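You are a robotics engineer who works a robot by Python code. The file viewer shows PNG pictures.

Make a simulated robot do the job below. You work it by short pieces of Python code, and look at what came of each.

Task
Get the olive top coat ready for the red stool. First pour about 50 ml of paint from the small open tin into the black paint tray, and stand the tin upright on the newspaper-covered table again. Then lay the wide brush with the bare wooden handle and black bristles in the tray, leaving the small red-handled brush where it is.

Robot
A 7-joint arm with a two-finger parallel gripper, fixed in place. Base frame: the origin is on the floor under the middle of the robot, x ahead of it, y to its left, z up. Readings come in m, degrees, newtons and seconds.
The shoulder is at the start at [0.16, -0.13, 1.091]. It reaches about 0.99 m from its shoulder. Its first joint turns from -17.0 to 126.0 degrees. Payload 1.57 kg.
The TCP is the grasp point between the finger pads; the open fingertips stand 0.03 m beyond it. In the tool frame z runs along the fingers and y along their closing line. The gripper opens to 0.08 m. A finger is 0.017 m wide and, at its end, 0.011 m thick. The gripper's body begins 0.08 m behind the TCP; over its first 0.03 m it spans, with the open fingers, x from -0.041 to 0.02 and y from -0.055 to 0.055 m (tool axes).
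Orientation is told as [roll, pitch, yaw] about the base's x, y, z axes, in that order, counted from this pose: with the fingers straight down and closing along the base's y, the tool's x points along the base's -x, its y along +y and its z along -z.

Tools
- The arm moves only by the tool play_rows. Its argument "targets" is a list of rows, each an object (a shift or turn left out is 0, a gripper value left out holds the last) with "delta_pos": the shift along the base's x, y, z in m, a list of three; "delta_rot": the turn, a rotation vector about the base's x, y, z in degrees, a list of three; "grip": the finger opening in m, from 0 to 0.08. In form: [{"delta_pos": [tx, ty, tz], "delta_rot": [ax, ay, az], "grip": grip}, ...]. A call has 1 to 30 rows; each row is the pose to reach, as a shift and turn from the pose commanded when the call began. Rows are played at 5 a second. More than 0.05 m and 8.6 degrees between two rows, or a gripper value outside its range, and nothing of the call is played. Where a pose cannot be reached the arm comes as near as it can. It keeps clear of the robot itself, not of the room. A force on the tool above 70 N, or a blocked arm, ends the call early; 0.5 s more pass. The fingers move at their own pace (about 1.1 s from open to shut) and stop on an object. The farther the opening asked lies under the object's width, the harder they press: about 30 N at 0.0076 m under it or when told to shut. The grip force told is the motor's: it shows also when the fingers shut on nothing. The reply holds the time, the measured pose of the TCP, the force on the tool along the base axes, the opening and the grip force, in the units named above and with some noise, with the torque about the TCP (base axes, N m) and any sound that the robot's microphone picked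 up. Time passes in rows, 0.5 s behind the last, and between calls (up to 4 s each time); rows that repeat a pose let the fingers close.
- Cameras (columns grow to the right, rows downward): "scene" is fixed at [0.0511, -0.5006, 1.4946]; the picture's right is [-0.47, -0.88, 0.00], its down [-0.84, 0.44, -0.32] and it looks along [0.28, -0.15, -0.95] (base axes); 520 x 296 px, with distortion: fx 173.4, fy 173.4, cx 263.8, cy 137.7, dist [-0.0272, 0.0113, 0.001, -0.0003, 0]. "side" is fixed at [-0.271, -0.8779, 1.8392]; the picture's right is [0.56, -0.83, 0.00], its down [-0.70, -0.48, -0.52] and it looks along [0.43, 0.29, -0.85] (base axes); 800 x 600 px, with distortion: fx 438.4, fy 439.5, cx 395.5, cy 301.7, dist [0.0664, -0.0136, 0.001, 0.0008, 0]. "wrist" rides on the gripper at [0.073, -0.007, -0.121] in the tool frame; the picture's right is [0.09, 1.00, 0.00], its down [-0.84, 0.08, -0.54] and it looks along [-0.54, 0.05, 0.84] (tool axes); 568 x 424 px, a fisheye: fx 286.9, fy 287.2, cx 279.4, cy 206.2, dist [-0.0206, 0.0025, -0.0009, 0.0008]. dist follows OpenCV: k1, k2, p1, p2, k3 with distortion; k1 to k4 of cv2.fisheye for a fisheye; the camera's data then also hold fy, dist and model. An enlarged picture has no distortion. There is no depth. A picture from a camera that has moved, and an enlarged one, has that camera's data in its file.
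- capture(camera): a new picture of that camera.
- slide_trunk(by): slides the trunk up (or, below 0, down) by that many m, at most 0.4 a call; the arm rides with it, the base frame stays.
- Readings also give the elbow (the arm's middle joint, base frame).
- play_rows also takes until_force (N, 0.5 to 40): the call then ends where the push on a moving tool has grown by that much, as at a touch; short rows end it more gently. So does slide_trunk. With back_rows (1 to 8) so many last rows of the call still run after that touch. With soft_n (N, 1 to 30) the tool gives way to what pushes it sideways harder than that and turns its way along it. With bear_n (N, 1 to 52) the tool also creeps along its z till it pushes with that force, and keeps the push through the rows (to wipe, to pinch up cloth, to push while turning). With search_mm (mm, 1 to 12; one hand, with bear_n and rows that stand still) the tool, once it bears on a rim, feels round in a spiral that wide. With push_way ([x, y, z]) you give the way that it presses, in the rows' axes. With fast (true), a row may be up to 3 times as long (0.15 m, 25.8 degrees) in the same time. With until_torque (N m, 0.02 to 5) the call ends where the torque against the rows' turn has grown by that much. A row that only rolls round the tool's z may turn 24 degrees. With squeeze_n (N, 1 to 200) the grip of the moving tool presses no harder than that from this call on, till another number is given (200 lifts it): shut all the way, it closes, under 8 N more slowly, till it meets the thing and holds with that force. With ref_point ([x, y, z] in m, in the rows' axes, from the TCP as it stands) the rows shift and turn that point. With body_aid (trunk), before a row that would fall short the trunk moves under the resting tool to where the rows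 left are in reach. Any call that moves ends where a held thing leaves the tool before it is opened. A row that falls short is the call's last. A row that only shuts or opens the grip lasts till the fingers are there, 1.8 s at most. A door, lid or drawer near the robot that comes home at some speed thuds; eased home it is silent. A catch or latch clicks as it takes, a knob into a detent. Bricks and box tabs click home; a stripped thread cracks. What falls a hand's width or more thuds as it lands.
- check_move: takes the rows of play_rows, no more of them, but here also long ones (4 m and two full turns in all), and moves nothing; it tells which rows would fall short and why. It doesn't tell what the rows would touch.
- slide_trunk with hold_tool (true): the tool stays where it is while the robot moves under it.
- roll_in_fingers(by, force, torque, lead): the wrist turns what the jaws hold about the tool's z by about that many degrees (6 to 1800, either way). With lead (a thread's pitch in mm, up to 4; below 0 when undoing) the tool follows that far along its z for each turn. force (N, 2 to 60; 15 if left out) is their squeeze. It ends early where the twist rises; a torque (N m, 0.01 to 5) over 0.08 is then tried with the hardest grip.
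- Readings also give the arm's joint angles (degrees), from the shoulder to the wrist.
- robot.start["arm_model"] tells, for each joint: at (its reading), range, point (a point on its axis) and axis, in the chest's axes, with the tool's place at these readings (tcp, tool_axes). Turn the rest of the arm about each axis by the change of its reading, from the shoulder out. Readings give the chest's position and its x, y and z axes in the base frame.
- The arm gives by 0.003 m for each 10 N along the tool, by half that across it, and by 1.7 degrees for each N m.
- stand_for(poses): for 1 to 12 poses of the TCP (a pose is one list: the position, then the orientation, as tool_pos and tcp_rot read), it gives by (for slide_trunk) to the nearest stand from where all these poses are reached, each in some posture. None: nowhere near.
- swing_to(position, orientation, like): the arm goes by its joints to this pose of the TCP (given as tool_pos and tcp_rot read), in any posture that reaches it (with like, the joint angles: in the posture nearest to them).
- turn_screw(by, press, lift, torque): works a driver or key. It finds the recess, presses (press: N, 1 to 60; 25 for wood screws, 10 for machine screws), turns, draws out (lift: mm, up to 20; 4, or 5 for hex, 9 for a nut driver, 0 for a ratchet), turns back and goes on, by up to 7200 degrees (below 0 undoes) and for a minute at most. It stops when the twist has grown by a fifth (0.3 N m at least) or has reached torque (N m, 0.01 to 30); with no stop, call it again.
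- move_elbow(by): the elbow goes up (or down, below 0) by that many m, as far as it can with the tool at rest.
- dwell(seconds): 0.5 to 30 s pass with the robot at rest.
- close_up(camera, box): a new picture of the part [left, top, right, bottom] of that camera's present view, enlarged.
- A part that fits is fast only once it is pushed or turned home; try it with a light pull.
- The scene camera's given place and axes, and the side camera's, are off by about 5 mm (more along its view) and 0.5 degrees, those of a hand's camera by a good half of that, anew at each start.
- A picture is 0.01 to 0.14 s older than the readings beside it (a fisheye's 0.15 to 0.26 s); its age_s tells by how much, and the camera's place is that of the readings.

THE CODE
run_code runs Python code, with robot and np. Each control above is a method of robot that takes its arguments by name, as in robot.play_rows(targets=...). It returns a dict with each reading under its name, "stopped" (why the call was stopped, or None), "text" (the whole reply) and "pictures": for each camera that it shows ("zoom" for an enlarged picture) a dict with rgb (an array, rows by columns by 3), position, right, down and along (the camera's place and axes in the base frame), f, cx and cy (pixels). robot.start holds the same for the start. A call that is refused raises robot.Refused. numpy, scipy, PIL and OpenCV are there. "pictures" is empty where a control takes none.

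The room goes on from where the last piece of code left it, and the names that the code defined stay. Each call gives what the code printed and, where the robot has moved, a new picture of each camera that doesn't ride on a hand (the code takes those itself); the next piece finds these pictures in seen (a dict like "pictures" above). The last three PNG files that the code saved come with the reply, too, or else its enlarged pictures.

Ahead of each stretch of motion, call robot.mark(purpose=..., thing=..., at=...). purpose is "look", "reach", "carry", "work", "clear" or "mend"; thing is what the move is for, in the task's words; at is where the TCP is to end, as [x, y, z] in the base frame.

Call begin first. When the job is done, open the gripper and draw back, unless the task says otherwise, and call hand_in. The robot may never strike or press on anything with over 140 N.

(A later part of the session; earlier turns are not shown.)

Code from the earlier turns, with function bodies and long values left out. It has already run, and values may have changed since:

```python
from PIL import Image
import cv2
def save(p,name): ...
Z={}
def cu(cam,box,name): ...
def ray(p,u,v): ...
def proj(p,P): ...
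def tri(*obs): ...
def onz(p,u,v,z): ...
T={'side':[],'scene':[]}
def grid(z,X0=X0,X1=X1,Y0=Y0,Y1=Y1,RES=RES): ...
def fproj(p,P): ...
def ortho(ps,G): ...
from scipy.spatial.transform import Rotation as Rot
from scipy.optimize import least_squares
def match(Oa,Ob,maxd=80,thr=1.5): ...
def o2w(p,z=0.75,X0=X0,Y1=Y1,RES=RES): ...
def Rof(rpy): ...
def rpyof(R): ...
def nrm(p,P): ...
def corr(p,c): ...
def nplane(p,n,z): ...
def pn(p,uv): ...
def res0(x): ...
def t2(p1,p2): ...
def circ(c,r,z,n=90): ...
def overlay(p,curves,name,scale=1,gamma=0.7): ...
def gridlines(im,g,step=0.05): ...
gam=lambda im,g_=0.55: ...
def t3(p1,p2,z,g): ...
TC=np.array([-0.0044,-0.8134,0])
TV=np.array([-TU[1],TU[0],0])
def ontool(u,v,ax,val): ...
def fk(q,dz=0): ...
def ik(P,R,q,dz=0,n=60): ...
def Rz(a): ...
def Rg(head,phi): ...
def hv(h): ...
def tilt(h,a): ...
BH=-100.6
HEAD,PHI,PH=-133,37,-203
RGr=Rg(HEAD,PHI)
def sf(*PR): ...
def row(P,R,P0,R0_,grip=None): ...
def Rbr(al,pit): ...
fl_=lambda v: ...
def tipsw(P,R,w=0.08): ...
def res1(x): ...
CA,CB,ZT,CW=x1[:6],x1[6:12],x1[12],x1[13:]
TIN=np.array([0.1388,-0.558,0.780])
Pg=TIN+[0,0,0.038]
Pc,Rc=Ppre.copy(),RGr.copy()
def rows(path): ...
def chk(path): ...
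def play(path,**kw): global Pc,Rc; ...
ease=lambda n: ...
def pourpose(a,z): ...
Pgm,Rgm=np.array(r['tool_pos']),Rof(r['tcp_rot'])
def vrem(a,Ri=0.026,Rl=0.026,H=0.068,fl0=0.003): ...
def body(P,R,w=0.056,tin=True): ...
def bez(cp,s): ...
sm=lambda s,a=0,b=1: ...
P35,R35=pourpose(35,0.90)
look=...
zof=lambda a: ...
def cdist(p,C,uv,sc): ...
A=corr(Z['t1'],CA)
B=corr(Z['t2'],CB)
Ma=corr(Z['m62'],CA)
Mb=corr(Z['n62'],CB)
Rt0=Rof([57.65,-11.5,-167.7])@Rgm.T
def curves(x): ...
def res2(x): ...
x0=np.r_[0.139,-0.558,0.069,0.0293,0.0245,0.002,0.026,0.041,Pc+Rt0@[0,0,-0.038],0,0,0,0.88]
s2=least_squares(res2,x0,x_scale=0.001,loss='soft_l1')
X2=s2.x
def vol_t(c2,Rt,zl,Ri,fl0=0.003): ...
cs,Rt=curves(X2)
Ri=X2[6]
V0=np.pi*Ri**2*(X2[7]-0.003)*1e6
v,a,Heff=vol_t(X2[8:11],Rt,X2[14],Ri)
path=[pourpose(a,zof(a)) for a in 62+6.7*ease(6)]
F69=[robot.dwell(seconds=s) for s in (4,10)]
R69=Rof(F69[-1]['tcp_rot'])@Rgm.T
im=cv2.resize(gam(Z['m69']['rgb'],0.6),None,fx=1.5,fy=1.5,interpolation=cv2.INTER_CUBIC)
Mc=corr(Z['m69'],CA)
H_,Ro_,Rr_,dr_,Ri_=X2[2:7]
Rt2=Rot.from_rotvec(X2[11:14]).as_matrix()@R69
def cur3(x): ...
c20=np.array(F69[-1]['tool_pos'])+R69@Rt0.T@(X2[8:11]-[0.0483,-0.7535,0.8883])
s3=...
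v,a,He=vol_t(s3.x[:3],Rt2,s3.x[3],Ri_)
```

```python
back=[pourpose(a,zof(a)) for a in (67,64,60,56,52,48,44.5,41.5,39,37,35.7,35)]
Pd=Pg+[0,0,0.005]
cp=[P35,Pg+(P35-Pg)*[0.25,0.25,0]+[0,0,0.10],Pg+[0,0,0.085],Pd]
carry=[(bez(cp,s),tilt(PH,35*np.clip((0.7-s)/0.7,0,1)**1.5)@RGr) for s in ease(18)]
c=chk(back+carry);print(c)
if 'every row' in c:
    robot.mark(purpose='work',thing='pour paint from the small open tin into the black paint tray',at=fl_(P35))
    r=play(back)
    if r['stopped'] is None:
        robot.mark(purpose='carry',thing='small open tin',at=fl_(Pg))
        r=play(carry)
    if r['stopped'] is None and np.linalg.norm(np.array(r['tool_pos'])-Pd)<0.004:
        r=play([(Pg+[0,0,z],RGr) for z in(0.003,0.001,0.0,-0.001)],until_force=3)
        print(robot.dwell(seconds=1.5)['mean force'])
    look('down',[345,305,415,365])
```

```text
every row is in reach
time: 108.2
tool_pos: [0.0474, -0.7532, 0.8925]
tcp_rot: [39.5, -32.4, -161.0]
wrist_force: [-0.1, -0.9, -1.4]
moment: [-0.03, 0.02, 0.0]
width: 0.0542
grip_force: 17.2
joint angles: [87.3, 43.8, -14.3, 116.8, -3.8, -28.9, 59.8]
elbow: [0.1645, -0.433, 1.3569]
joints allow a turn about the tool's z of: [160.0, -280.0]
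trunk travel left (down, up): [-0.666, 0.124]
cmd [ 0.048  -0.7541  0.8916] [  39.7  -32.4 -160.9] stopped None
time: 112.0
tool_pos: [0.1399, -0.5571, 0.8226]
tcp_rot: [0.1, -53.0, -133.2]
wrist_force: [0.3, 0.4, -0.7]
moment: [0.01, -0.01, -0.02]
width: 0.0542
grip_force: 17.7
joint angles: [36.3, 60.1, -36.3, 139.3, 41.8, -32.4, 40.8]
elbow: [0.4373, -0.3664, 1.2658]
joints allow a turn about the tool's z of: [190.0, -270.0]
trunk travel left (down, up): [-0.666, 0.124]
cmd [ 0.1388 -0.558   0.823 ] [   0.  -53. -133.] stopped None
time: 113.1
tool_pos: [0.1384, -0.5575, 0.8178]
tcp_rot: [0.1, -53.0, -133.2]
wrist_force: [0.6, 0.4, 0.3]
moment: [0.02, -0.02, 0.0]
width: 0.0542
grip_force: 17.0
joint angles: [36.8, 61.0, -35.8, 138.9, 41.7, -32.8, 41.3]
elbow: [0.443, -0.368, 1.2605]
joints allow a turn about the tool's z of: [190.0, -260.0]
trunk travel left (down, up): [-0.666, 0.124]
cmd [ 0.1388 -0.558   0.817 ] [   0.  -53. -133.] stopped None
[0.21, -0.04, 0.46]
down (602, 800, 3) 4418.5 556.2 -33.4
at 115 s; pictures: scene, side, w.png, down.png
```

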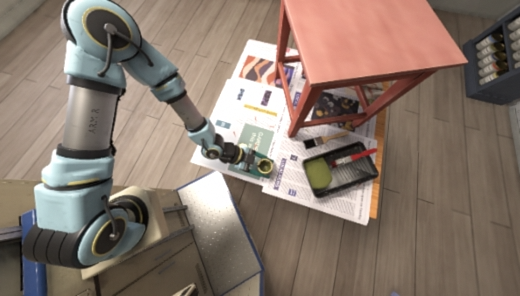

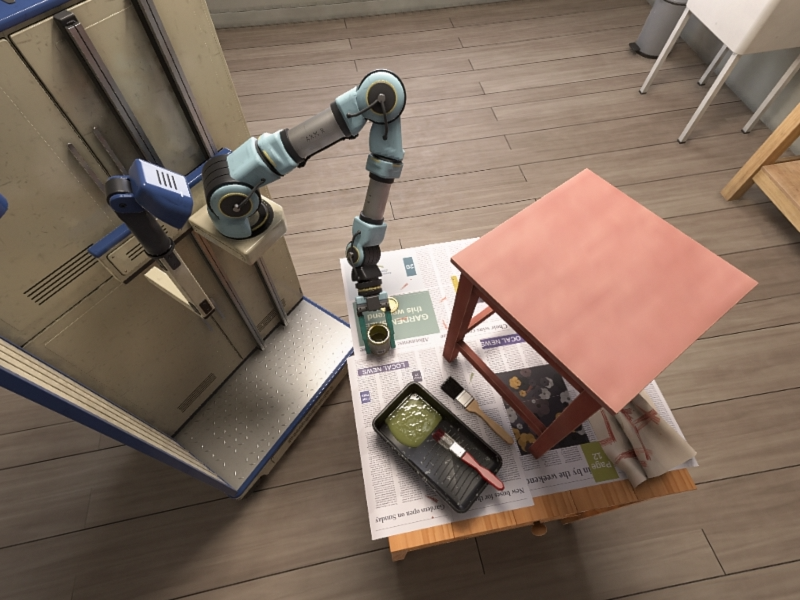

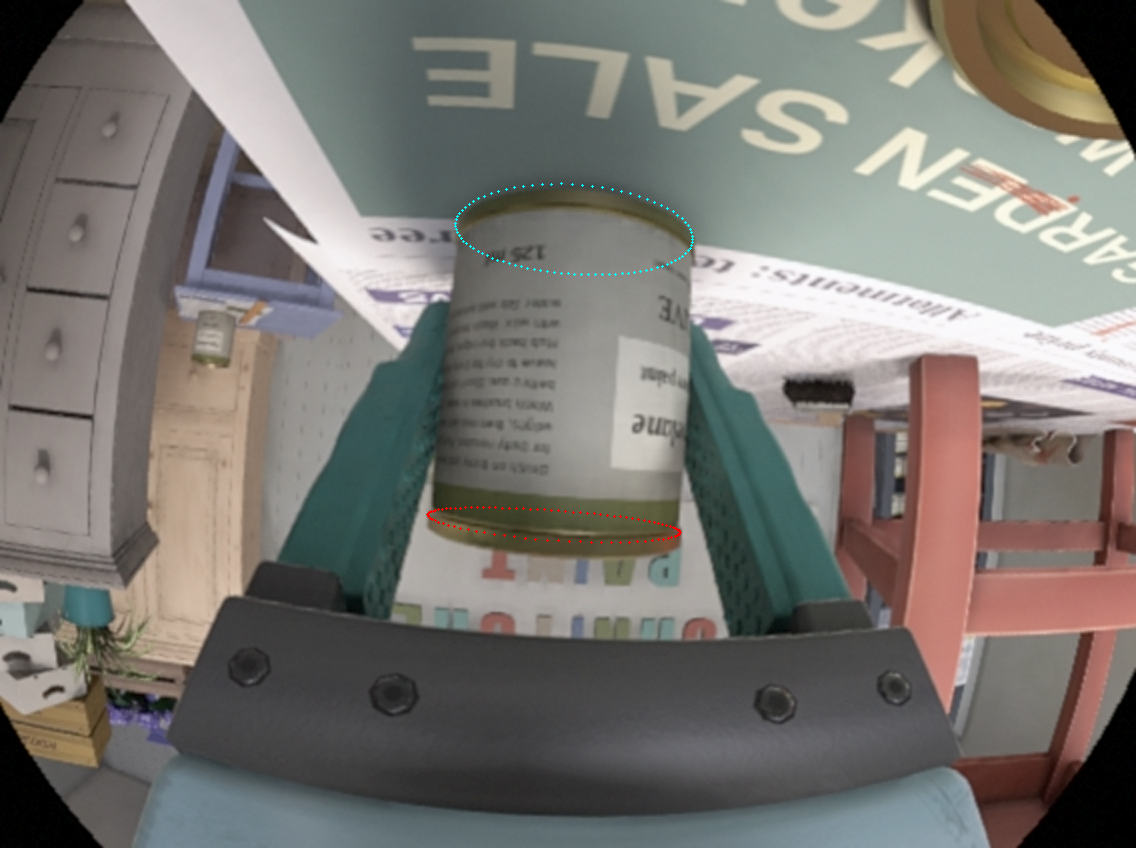

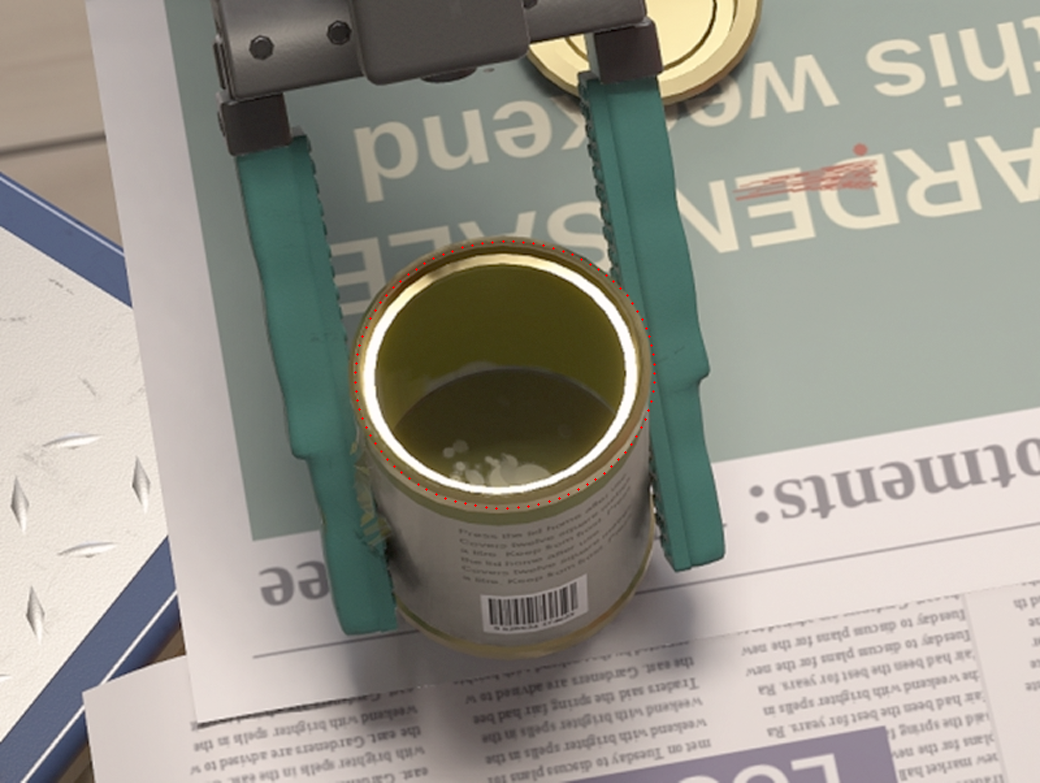

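```python
Dn=corr(Z['down'],CA)
def r4(x):
    up=lambda r,z:circ(x[:2],r,ZT+z,360)
    return np.r_[cdist(Dn,up(Rr_,H_-dr_),[(500,264),(410,298),(376,375),(590,296),(626,372)],1.3),cdist(Dn,up(Ri_,x[2]),[(505,367),(430,391),(580,387)],1.3)]
s4=least_squares(r4,[0.138,-0.558,0.018],x_scale=.001);print(s4.x,'poured ml',np.pi*Ri_**2*(X2[7]-s4.x[2])*1e6)
# stool model
L1=corr(Z['leg_side'],CA);L2=corr(Z['leg2_side'],CA);M1=corr(Z['leg_scene'],CB);M2=corr(Z['leg2_scene'],CB)
O=tri((L1,182,13),(M1,256,36))[0];O2=tri((L2,706,286),(M2,488,40))[0];su=(O2-O)*[1,1,0];SL=np.linalg.norm(su);su/=SL;sn=np.array([-su[1],su[0],0])
st=lambda P:np.stack([(np.atleast_2d(P)-O)@su,(np.atleast_2d(P)-O)@sn,np.atleast_2d(P)[:,2]],1)
print(O,SL,sn,st(tri((L2,270,407),(M1,493,170))[0]),st(tri((L2,252,423),(M1,482,181))[0]),st(tri((L2,494,171),(M2,309,97))[0]),st(tri((L1,138,509),(M1,162,265))[0]),st(tri((L1,172,541),(M1,185,263))[0]))
BX={'seat':([0,0,1.18],[SL,.37,1.202]),'leg1':([.014,.014,.78],[.06,.06,1.19]),'leg2':([SL-.06,.014,.78],[SL-.014,.06,1.19]),'rail':([.04,.021,.882],[SL-.04,.038,.904]),'apron':([.04,.019,1.13],[SL-.04,.04,1.19]),'front':([.02,.04,.88],[.04,.35,1.19])}
def clear(q,w=0.08,dz=0):
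    p,r,pts,_=fk(q,dz);sp=[]
    for a,b,ra,rb,n in((pts[1],pts[3],.075,.075,'upper'),(pts[3],pts[4],.075,.065,'fore1'),(pts[4],pts[5],.05,.055,'fore2'),(pts[5],p-0.16*r[:,2],.055,.04,'wrist')):
        sp+=[(a+(b-a)*s,ra+(rb-ra)*s,n) for s in np.linspace(0,1,10)]
    sp+=[(p+r@[.036*np.cos(t),.036*np.sin(t),z],0,'flange') for t in np.arange(0,6.28,.4) for z in(-.125,-.16)]
    hw=max(.042,w/2+.015);sp+=[(p+r@[x,y,z],0,'housing') for x in(-.02,.02) for y in(-hw,hw) for z in(-.08,-.09,-.1,-.12)]
    sp+=[(p+r@[.083,-.007,-.135],.028,'cam')]+[(x,0,'finger') for x in body(p,r,w,False)]
    P=st(np.array([s[0] for s in sp]));Rr=np.array([s[1] for s in sp]);best={}
    for k,(lo,hi) in BX.items():
        d=np.linalg.norm(np.maximum(np.maximum(np.array(lo)-P,P-np.array(hi)),0),axis=1)-Rr;i=d.argmin();best[k]=(round(float(d[i]),3),sp[i][2],k)
    return sorted(best.values())[:2]
BR=np.array([0.1229,-0.8732,0.786])
def brpose(al,pit,w=0.013,gap=0.0008):
    R=Rbr(al,pit);P=BR-0.026*R[:,2];f=body(P,R,w,False);P=P+R[:,2]*((ZT+gap-f[:,2].min())/R[2,2]);return P,R
for al,pit in((8,7),(10,7),(12,7),(10,10)):
    P,R=brpose(al,pit);q,e=ik(P,R,[104,68,18,56,0,48,0]);print(al,pit,P,q.round(0),clear(q,0.03))
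Pb,Rb=brpose(11,7)
qn=np.array(r['joint angles']);Pup=Pg+[0,0,0.09];qu,e=ik(Pup,RGr,qn);print(qu,e)
Pb0=Pb-0.085*Rb[:,2]+[-0.025,0.012,0];qb,e=ik(Pb0,Rb,[105,60,15,60,0,50,0]);print(Pb0,qb,e)
for s in np.linspace(0,1,11):
    q=qu+(qb-qu)*s;p,rr,pts,_=fk(q);print(round(s,1),p.round(3),body(p,rr,.08,False)[:,2].min().round(3),pts[3].round(2),clear(q))
```

```text
[ 0.1381 -0.5575  0.0191] poured ml 49.39631346070608
[ 0.1954 -0.691   1.2003] 0.359304853661298 [ 0.9512 -0.3087  0.    ] [[0.3112 0.0212 0.9028]] [[0.3109 0.0194 0.8842]] [[0.3072 0.0189 1.1329]] [[0.0182 0.0174 0.7799]] [[0.0428 0.0172 0.7807]]
8 7 [ 0.1197 -0.8691  0.8139] [100.  69.  11.  54.  -4.  49.   6.] [(0.007, 'housing', 'rail'), (0.044, 'fore2', 'leg1')]
10 7 [ 0.1186 -0.8688  0.8143] [101.  70.  12.  55.  -3.  49.   5.] [(0.011, 'housing', 'rail'), (0.053, 'fore2', 'leg1')]
12 7 [ 0.1176 -0.8685  0.8147] [103.  70.  14.  55.  -2.  49.   4.] [(0.015, 'housing', 'rail'), (0.059, 'cam', 'leg1')]
10 10 [ 0.1189 -0.8673  0.8145] [102.  67.  12.  60.  -3.  43.   5.] [(0.012, 'housing', 'rail'), (0.05, 'fore2', 'leg1')]
[ 28.6201  48.2014 -48.3628 143.116   42.6555 -24.1778  30.6584] 2.7414388135814076e-05
[ 0.0792 -0.8435  0.8973] [106.2754  59.1077  13.1285  62.6919  -0.4836  51.6513   1.3938] 8.919257504270508e-06
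0.0 [ 0.139 -0.558  0.908] 0.883 [ 0.43 -0.31  1.34] [(0.106, 'finger', 'leg1'), (0.129, 'finger', 'front')]
0.1 [ 0.161 -0.589  0.866] 0.836 [ 0.41 -0.34  1.33] [(0.07, 'finger', 'leg1'), (0.097, 'finger', 'front')]
0.2 [ 0.182 -0.618  0.831] 0.798 [ 0.38 -0.38  1.32] [(0.042, 'finger', 'leg1'), (0.082, 'finger', 'front')]
0.3 [ 0.201 -0.645  0.805] 0.771 [ 0.35 -0.41  1.32] [(0.027, 'finger', 'leg1'), (0.07, 'housing', 'front')]
0.4 [ 0.215 -0.673  0.789] 0.755 [ 0.32 -0.43  1.31] [(0.017, 'finger', 'leg1'), (0.045, 'housing', 'front')]
0.5 [ 0.223 -0.703  0.783] 0.752 [ 0.28 -0.45  1.3 ] [(0.009, 'flange', 'leg1'), (0.015, 'flange', 'front')]
0.6 [ 0.221 -0.734  0.788] 0.756 [ 0.24 -0.47  1.29] [(-0.032, 'fore2', 'leg1'), (-0.025, 'fore2', 'front')]
0.7 [ 0.207 -0.766  0.804] 0.769 [ 0.2  -0.48  1.28] [(-0.055, 'fore2', 'leg1'), (-0.03, 'fore2', 'front')]
0.8 [ 0.179 -0.797  0.828] 0.791 [ 0.16 -0.49  1.28] [(-0.022, 'fore2', 'leg1'), (0.002, 'fore2', 'apron')]
0.9 [ 0.137 -0.824  0.859] 0.821 [ 0.11 -0.49  1.27] [(0.0, 'finger', 'rail'), (0.03, 'fore2', 'leg1')]
1.0 [ 0.079 -0.844  0.897] 0.857 [ 0.07 -0.48  1.26] [(0.028, 'finger', 'rail'), (0.071, 'fore2', 'seat')]
at 115 s; pictures: none, as the robot has not moved
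```

```python
def sim(q,path):
    qs=[]
    for p in path: q,e=ik(p[0],p[1],q);qs.append(q)
    return qs
print(sim([114.3,47.9,6.7,118,-30.9,-47,86.6],back)[-1].round(1),'vs [87.3,43.8,-14.3,116.8,-3.8,-28.9,59.8]')
print(sim([87.3,43.8,-14.3,116.8,-3.8,-28.9,59.8],carry)[-1].round(1),'vs [36.3,60.1,-36.3,139.3,41.8,-32.4,40.8]')
print(sim([81.1,51.9,10.2,138.9,56.6,-65.3,4.9],carry[::-1]+[(P35,R35)])[-1].round(1),'vs [112.4,44.4,16.8,116.9,19.6,-32.1,21.5]')
from scipy.spatial.transform import Slerp
def sl(Ra,Rb_,s): return Rot.from_rotvec(Rot.from_matrix(Rb_@Ra.T).as_rotvec()*s).as_matrix()@Ra
Pup=Pg+[0,0,0.11]
qu=sim(qn,[(Pg+(Pup-Pg)*s,RGr) for s in ease(6)])[-1];print('up',qu.round(0))
for Pm,hd,ph_ in (([0.07,-0.68,0.96],-102,60),([0.06,-0.70,0.97],-102,50),([0.05,-0.73,0.97],-102,50),([0.04,-0.73,0.98],-102,60),([0.05,-0.70,1.0],-102,70)):
    Rm=Rg(hd,ph_);qm,e=ik(np.array(Pm),Rm,[104,40,4,110,0,0,0]);out=[]
    for s in np.linspace(0,1,11):
        q=qu+(qm-qu)*s;p,rr,pts,_=fk(q);out.append((body(p,rr,.08,False)[:,2].min(),clear(q)[0]))
    print(Pm,ph_,qm.round(0),'low',round(min(o[0] for o in out),3),min(o[1] for o in out))
# plain rows all the way
cp=[Pup,Pup+[-0.06,-0.05,0.02],Pb0+[-0.05,0.08,0.04],Pb0]
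pth=[(bez(cp,s),sl(RGr,Rb,s)) for s in np.linspace(0,1,21)]
for q in sim(qu,pth)[::2]: print(q.round(0),fk(q)[2][3].round(2),clear(q,.05)[0])
```

```text
[ 87.3  44.  -14.4 116.6  -3.9 -28.9  60.1] vs [87.3,43.8,-14.3,116.8,-3.8,-28.9,59.8]
[ 36.6  60.1 -36.2 139.2  41.8 -32.5  40.4] vs [36.3,60.1,-36.3,139.3,41.8,-32.4,40.8]
[114.5  44.8  19.4 116.6  21.4 -32.3  18.5] vs [112.4,44.4,16.8,116.9,19.6,-32.1,21.5]
up [ 26.  46. -53. 144.  43. -21.  28.]
[0.07, -0.68, 0.96] 60 [ 95.  27.  -4. 120.   2.   3.   2.] low 0.846 (0.054, 'finger', 'leg1')
[0.06, -0.7, 0.97] 50 [ 97.  27.  -3. 122.   3.  -9.   0.] low 0.853 (0.055, 'finger', 'leg1')
[0.05, -0.73, 0.97] 50 [ 98.  30.  -3. 116.   2.  -7.   1.] low 0.85 (0.044, 'finger', 'leg1')
[0.04, -0.73, 0.98] 60 [101.  30.  -1. 109.   0.  11.   1.] low 0.843 (0.034, 'finger', 'leg1')
[0.05, -0.7, 1.0] 70 [100.  27.  -0. 106.  -0.  26.   2.] low 0.842 (0.033, 'finger', 'leg1')
[ 26.  46. -53. 144.  43. -21.  28.] [ 0.42 -0.29  1.35] (0.12, 'finger', 'leg1')
[ 35.  40. -50. 142.  33. -21.  26.] [ 0.37 -0.31  1.38] (0.115, 'finger', 'leg1')
[ 45.  35. -45. 138.  23. -17.  24.] [ 0.32 -0.33  1.4 ] (0.108, 'finger', 'leg1')
[ 57.  32. -38. 133.  14. -12.  23.] [ 0.27 -0.34  1.42] (0.101, 'finger', 'leg1')
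[ 70.  31. -28. 126.   6.  -5.  22.] [ 0.22 -0.36  1.42] (0.096, 'finger', 'leg1')
[ 84.  32. -16. 118.   1.   3.  20.] [ 0.18 -0.37  1.41] (0.089, 'fore2', 'seat')
[ 95.  35.  -5. 108.   0.  12.  15.] [ 0.14 -0.39  1.4 ] (0.078, 'fore2', 'seat')
[101.  40.   2.  98.   0.  21.  10.] [ 0.11 -0.41  1.38] (0.077, 'fore2', 'seat')
[104.  45.   6.  87.   1.  31.   6.] [ 0.09 -0.43  1.35] (0.079, 'fore2', 'seat')
[106.  52.   9.  76.   2.  41.   3.] [ 0.08 -0.46  1.31] (0.063, 'finger', 'rail')
[105.  59.  11.  63.   2.  52.   0.] [ 0.07 -0.48  1.27] (0.043, 'finger', 'rail')
at 115 s; pictures: none, as the robot has not moved
```

```python
Pup=Pg+[0,0,0.075]
up=[(Pc,RGr,0.08)]+[(Pc+(Pup-Pc)*s,RGr) for s in(0.08,0.25,0.5,0.77,1.0)]
cp=[Pup,Pup+[-0.035,-0.02,0.10],Pb0+[-0.055,0.09,0.05],Pb0]
ss_=0.5*ease(20)+0.5*np.arange(1,21)/20
pth=[(bez(cp,s),sl(RGr,Rb,s),0.08 if i<5 else 0.03) for i,s in enumerate(ss_)]
qs=sim(r['joint angles'],up+pth)
def tinclear(P,R,w):
    f=np.vstack([body(P,R,w,False),P+R@[.083,-.007,-.135]-[0,0,.028]]);return np.hypot(np.maximum(np.linalg.norm(f[:,:2]-TIN[:2],axis=1)-.0293,0),np.maximum(f[:,2]-.852,0)).min()
print(min(clear(q,.08 if i<14 else .03)[0] for i,q in enumerate(qs)),qs[-1].round(0),min(tinclear(p[0],p[1],.08) for p in pth))
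c=chk(up+pth);print(c)
if 'every row' in c and min(clear(q,.04)[0] for q in qs)[0]>0.03:
    robot.mark(purpose='clear',thing='small open tin',at=fl_(Pup))
    r=play(up)
    if r['stopped'] is None and r['width']>0.075:
        robot.mark(purpose='reach',thing='wide brush with the bare wooden handle',at=fl_(Pb))
        r=play(pth)
    W3=robot.capture(camera='wrist')['pictures']['wrist']
    Pm,Rm=np.array(r['tool_pos']),Rof(r['tcp_rot'])
    rail=np.array([O*[1,1,0]+su*u+sn*0.021+[0,0,z] for u in np.linspace(.05,.31,27) for z in(.884,.903)])
    axis=np.array([[0.1229,-0.8732,0.790]+hv(BH)*u for u in np.arange(-0.12,0.09,0.01)])
    cur=[axis,tipsw(Pm,Rm,r['width']),rail]
    overlay(corr(W3,CW),cur,'w.png',2,0.8)
    cu('side',[410,350,540,470],'b0');overlay(corr(Z['b0'],CA),cur,'b0.png',1.3,0.7)
```

```text
(0.053, 'finger', 'rail') [105.  59.  10.  63.   3.  52.  -1.] 0.028341245208136835
every row is in reach
time: 116.7
tool_pos: [0.1393, -0.5588, 0.8933]
tcp_rot: [0.0, -52.9, -133.2]
wrist_force: [0.2, 0.8, -0.1]
moment: [0.03, 0.01, 0.03]
width: 0.0801
grip_force: 0.0
joint angles: [30.3, 50.0, -45.8, 142.7, 42.4, -25.7, 32.6]
elbow: [0.4242, -0.3201, 1.3317]
joints allow a turn about the tool's z of: [170.0, -320.0]
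trunk travel left (down, up): [-0.666, 0.124]
cmd [ 0.1388 -0.558   0.893 ] [   0.  -53. -133.] stopped None
time: 121.0
tool_pos: [0.0786, -0.8433, 0.8977]
tcp_rot: [11.1, -6.8, -102.2]
wrist_force: [0.0, -0.2, 0.1]
moment: [0.04, -0.02, -0.01]
width: 0.0298
grip_force: 0.1
joint angles: [103.3, 58.4, 7.0, 63.1, 6.3, 51.6, -2.1]
elbow: [0.0821, -0.4846, 1.2688]
joints allow a turn about the tool's z of: [200.0, -190.0]
trunk travel left (down, up): [-0.666, 0.124]
cmd [ 0.0792 -0.8435  0.8973] [  11.1   -6.9 -101.9] stopped None
b0 (602, 800, 3) 2228.3 -0.5 -242.8
at 121 s; pictures: scene, side, w.png, b0.png
```

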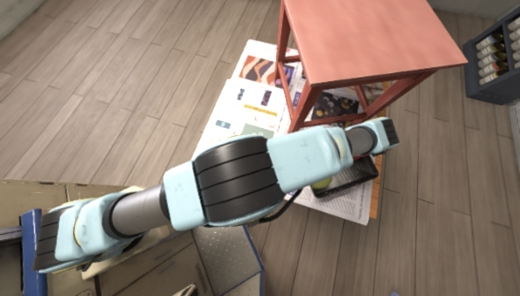

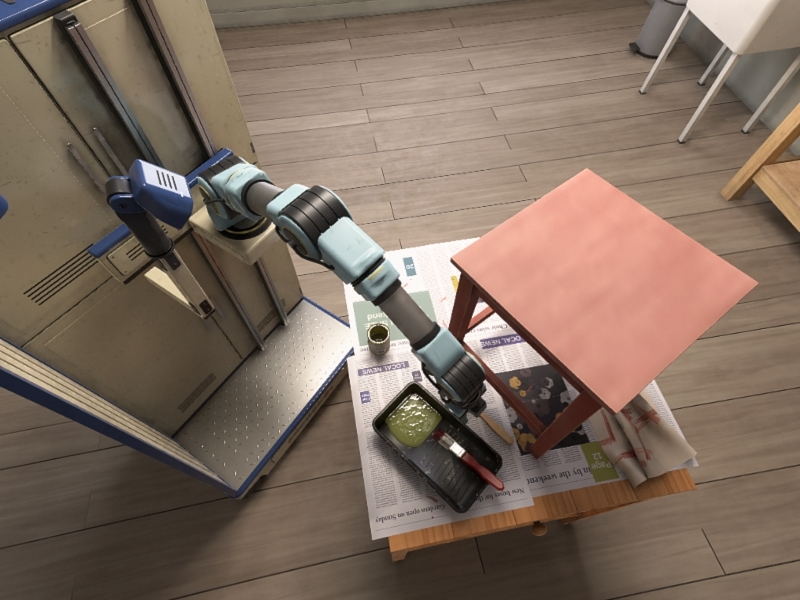

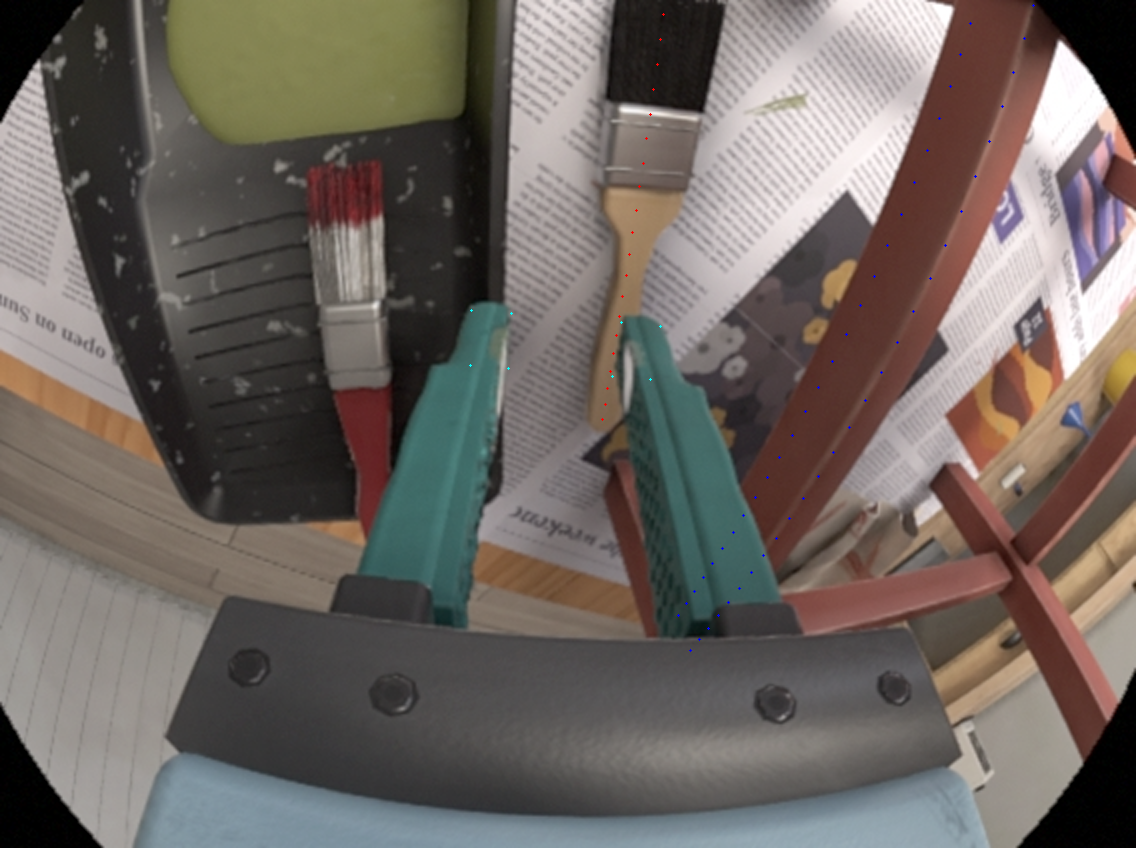

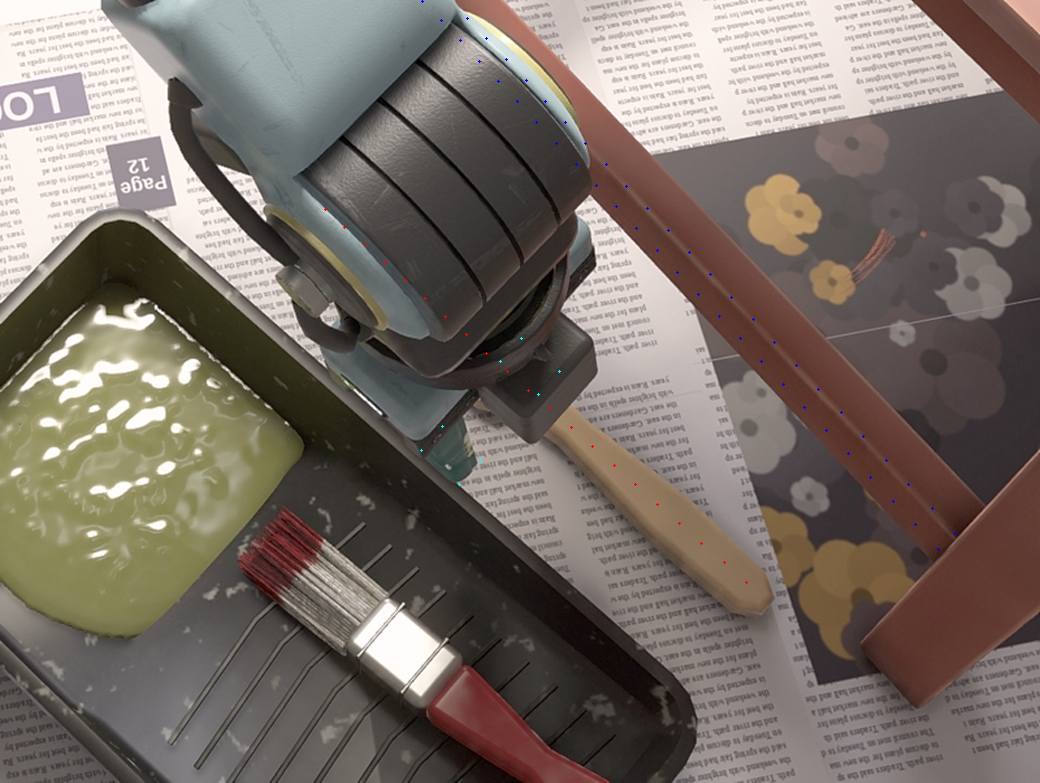

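```python
wz3=robot.close_up(camera='wrist',box=[215,20,425,230])['pictures']['zoom']
Wc=corr(wz3,CW);overlay(Wc,cur,'a.png',2,0.8)
Ow=ortho([Wc],grid(ZT));Oa2=ortho([corr(p,CA) for p in T['side']],grid(ZT))
pw3,ps3,Hh=match(Ow,Oa2,30,2.0);print(len(pw3),'offset wrist-side',(o2w(pw3)-o2w(ps3)).mean(0))
n3=nrm(Wc,o2w(pw3,ZT));P3=o2w(ps3,ZT)
s5=least_squares(lambda x:np.r_[(nrm(corr(Wc,np.r_[0,0,0,x[3:]]),P3+x[:3])-n3).ravel()/0.002,x[3:]/0.003],np.zeros(6),x_scale=.001);print(s5.x)
```

```text
532 offset wrist-side [ 0.0024 -0.0002  0.    ]
[ 0.0022 -0.0017 -0.0022 -0.0023 -0.0021 -0.0044]
at 121 s; pictures: a.png
```

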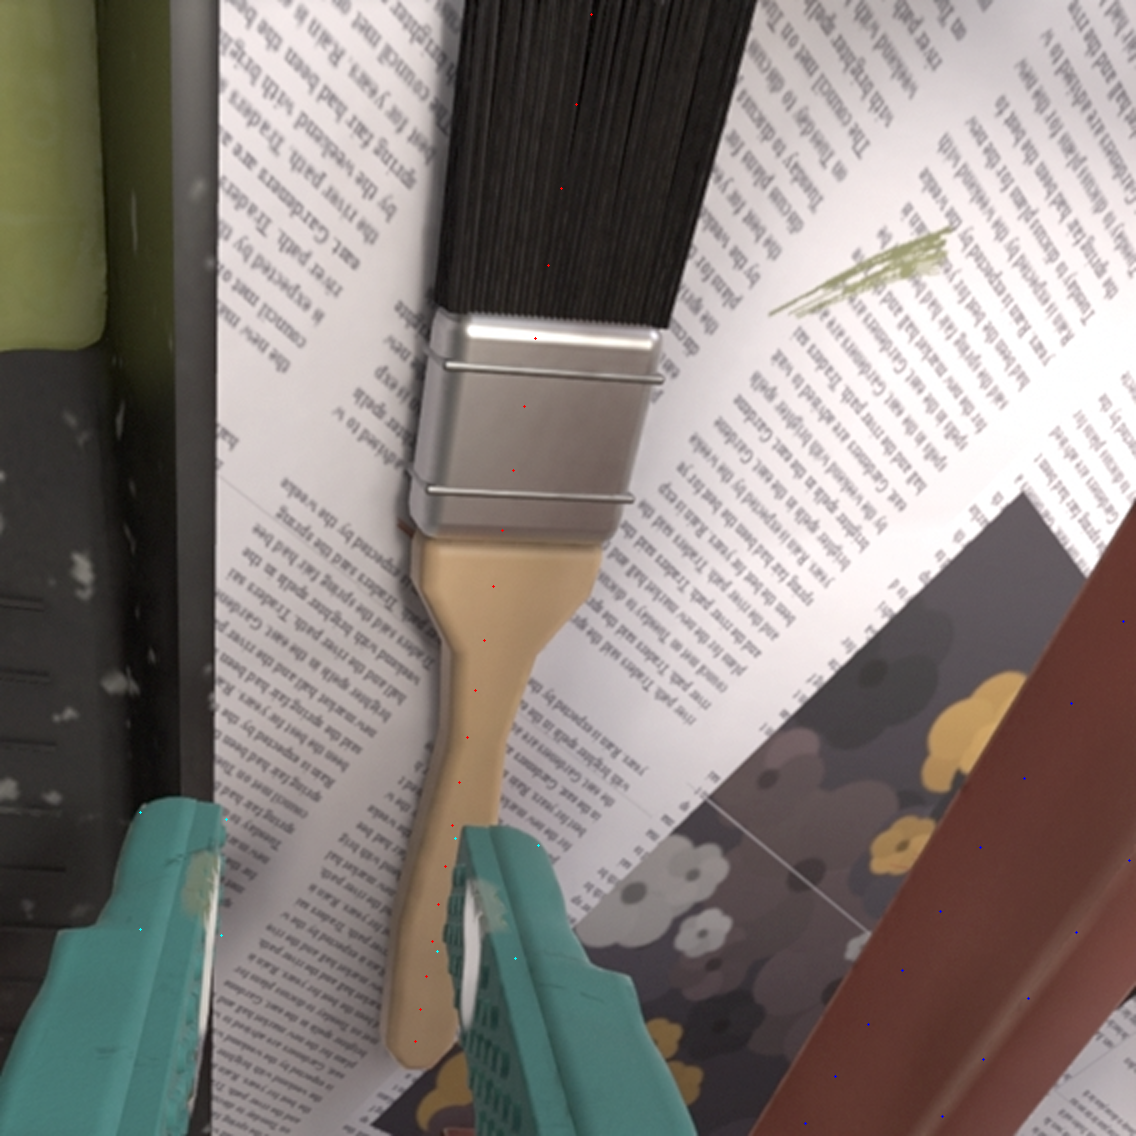

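```python
BR=np.array([0.1252,-0.8735,0.786])
Pb,Rb=brpose(11,7,0.027,0.0);zt=Rb[:,2]
Pb1=Pb-0.007*zt
cp=[Pb0,Pb-0.055*zt,Pb1]
pth=[(bez(cp,s),Rb,0.027) for s in ease(8)]
def trayclear(P,R,w):
    f=body(P,R,w,False);t=(f-TC)@TV;return np.hypot(np.maximum(t-0.079,0),np.maximum(f[:,2]-0.831,0)).min()
qs=sim(r['joint angles'],pth+[(Pb+0.003*zt,Rb)]);print(Pb,[clear(q,.03)[0] for q in qs[-3:]],min(trayclear(p[0],p[1],.03) for p in pth))
c=chk(pth+[(Pb+0.003*zt,Rb)]);print(c)
if 'every row' in c and clear(qs[-1],.03)[0][0]>0.006:
    robot.mark(purpose='reach',thing='wide brush with the bare wooden handle',at=fl_(Pb))
    r=play(pth)
    if r['stopped'] is None and np.linalg.norm(r['wrist_force'])<3:
        r=play([(Pb+k*zt,Rb) for k in(-0.005,-0.003,-0.0015,0,0.001,0.002,0.003)],until_force=2)
        print(robot.dwell(seconds=1)['mean force'])
    wz4=robot.close_up(camera='wrist',box=[200,50,380,230])['pictures']['zoom']
    overlay(corr(wz4,CW),[tipsw(np.array(r['tool_pos']),Rof(r['tcp_rot']),r['width'])],'a.png',2,0.8)
    overlay(robot.capture(camera='wrist')['pictures']['wrist'],[],'w.png',2,0.8)
    cu('side',[450,380,530,450],'b1')
```

```text
[ 0.1203 -0.8689  0.815 ] [(0.016, 'housing', 'rail'), (0.014, 'housing', 'rail'), (0.01, 'housing', 'rail')] 0.013944250427333054
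every row is in reach
time: 122.9
tool_pos: [0.1186, -0.8686, 0.8211]
tcp_rot: [11.1, -6.7, -102.2]
wrist_force: [-0.1, 0.6, 0.7]
moment: [-0.01, -0.03, 0.0]
width: 0.0265
grip_force: 0.0
joint angles: [99.0, 68.0, 6.2, 55.6, 6.3, 48.9, 0.6]
elbow: [0.1028, -0.5156, 1.2049]
joints allow a turn about the tool's z of: [190.0, -200.0]
trunk travel left (down, up): [-0.666, 0.124]
cmd [ 0.1192 -0.8678  0.8219] [  11.1   -6.9 -101.9] stopped None
time: 124.5
tool_pos: [0.1197, -0.8683, 0.8158]
tcp_rot: [11.1, -6.8, -102.2]
wrist_force: [-0.2, 0.0, 0.0]
moment: [-0.02, -0.04, 0.01]
width: 0.0265
grip_force: 0.0
joint angles: [99.0, 68.6, 6.1, 55.4, 6.3, 48.5, 0.6]
elbow: [0.1072, -0.5129, 1.2026]
joints allow a turn about the tool's z of: [190.0, -200.0]
trunk travel left (down, up): [-0.666, 0.124]
stopped in row 5: the force on the tool changed by as much as was asked; the commanded pose now lies on the row's line, as far along as the tool got
cmd [ 0.1197 -0.8683  0.8158] [  11.1   -6.8 -102.2] stopped stopped in row 5: the force on the tool changed by as much as was asked; the commanded pose now lies on the row's line, as far along as the tool got
[-0.09, 0.09, 0.17]
b1 (602, 800, 3) 3811.6 -414.1 -672.7
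at 125 s; pictures: scene, side, a.png, w.png, b1.png
```

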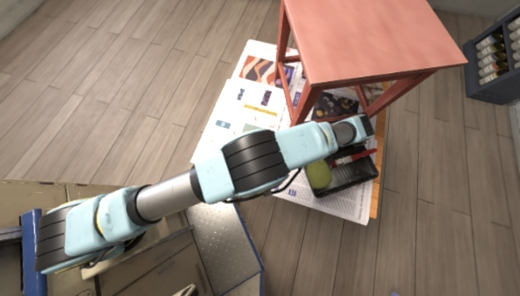

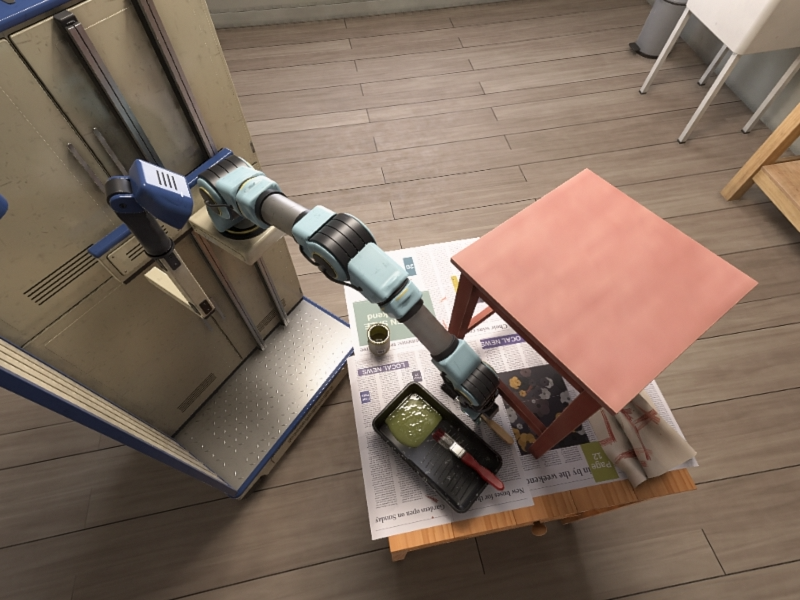

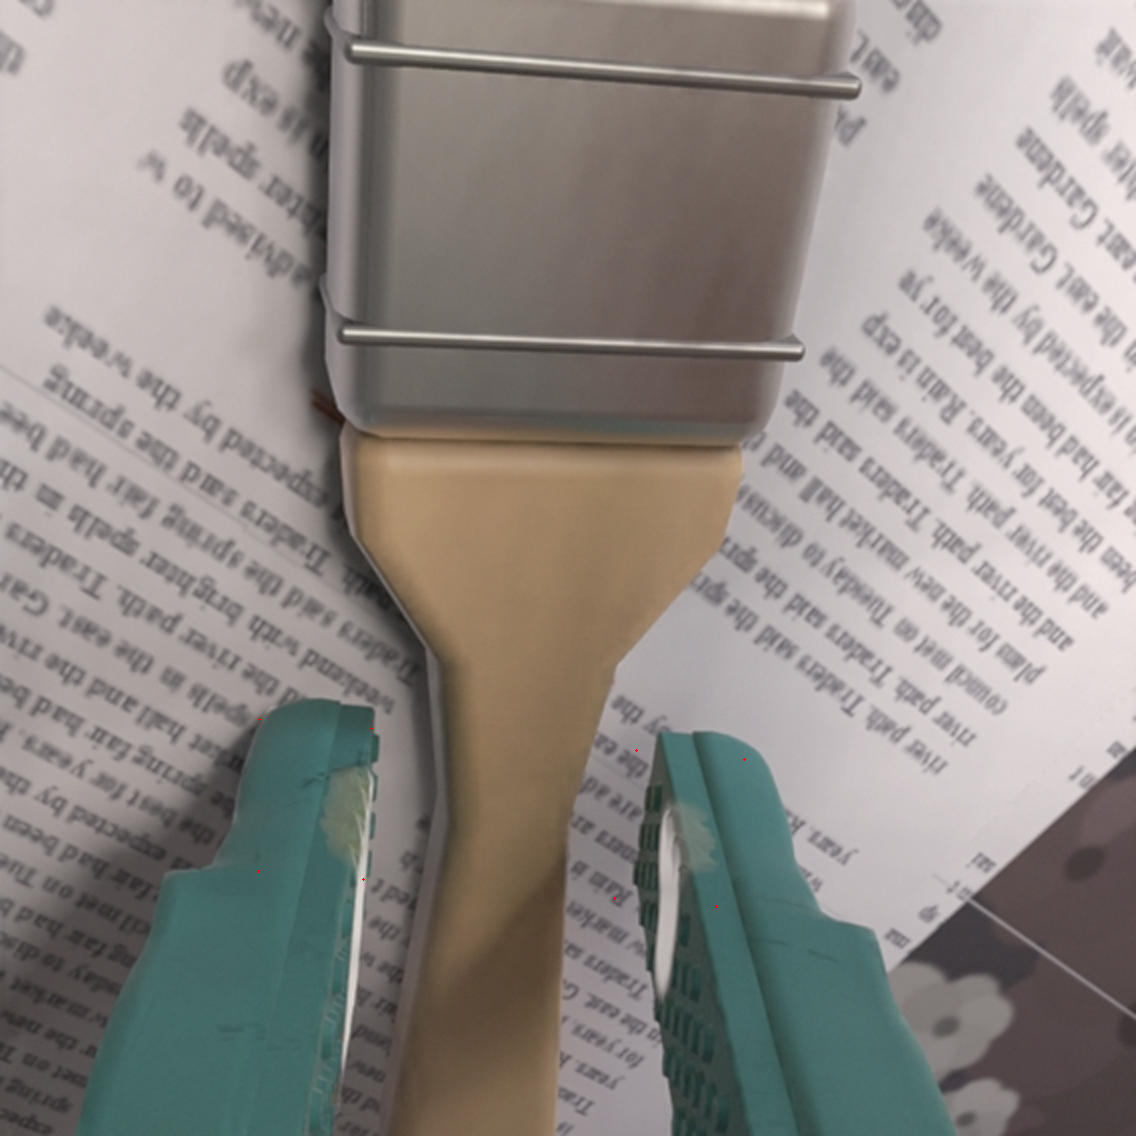

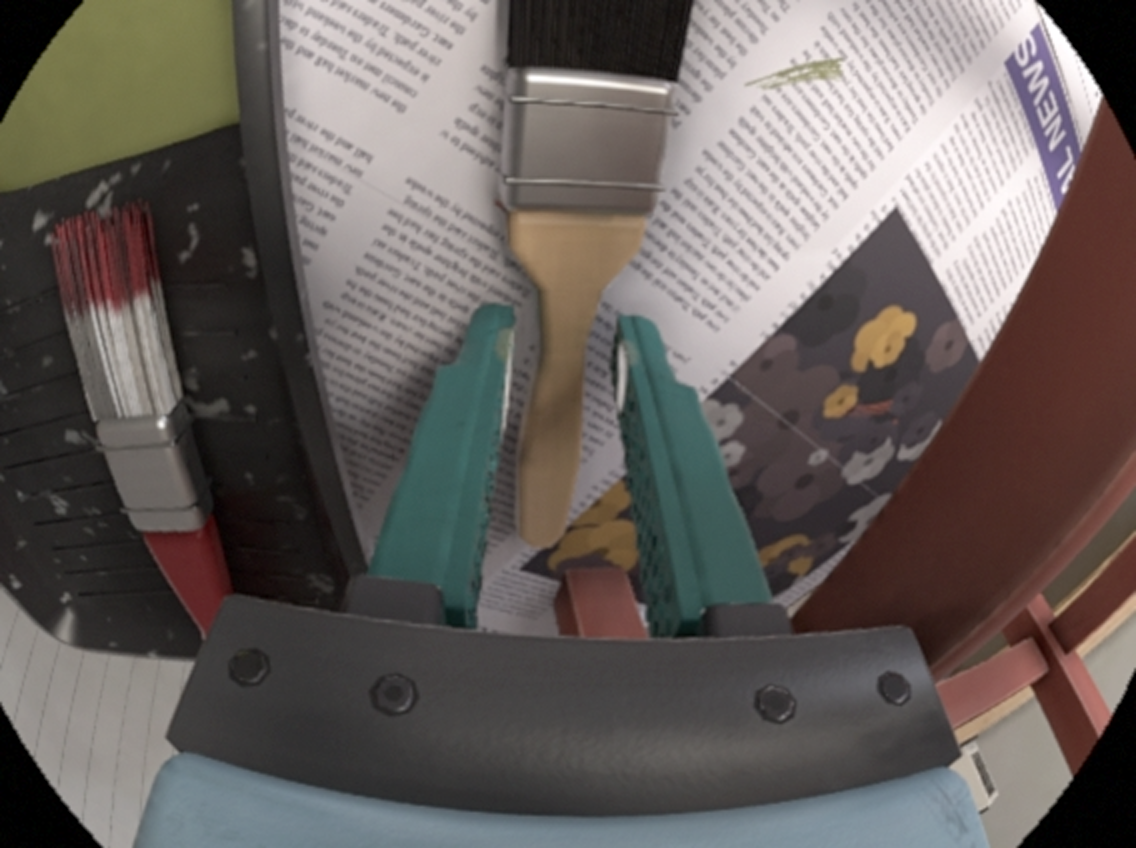

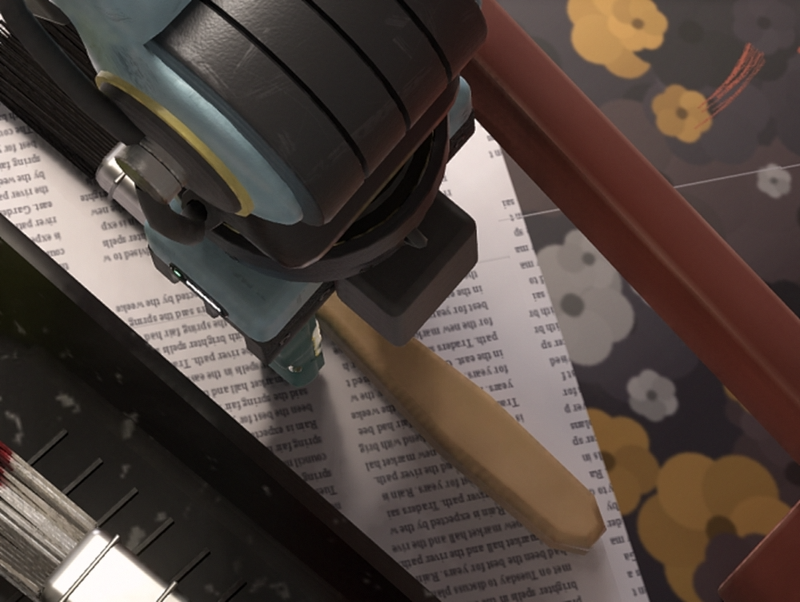

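```python
Pbg,Rbg=Pc.copy(),Rc.copy()
r=play([(Pbg,Rbg,0.0)],squeeze_n=25)
wz5=robot.close_up(camera='wrist',box=[200,50,380,230])['pictures']['zoom']
overlay(corr(wz5,CW),[],'a.png',2,0.8)
W5=robot.capture(camera='wrist')['pictures']['wrist'];overlay(W5,[],'w.png',2,0.8)
cu('side',[450,380,530,450],'b2')
```

```text
time: 126.3
tool_pos: [0.1209, -0.8697, 0.8167]
tcp_rot: [11.1, -6.6, -102.1]
wrist_force: [-0.1, 0.1, 1.4]
mean force: [-0.1, -0.09, 0.81]
moment: [0.01, -0.05, -0.01]
width: 0.0178
grip_force: 23.5
joint angles: [98.8, 68.7, 6.1, 54.9, 6.3, 49.0, 0.7]
elbow: [0.1063, -0.5161, 1.2007]
joints allow a turn about the tool's z of: [190.0, -200.0]
trunk travel left (down, up): [-0.666, 0.124]
cmd [ 0.1197 -0.8683  0.8158] [  11.1   -6.8 -102.2] stopped None
b2 (602, 800, 3) 3811.6 -414.1 -672.7
at 126 s; pictures: scene, side, a.png, w.png, b2.png
```

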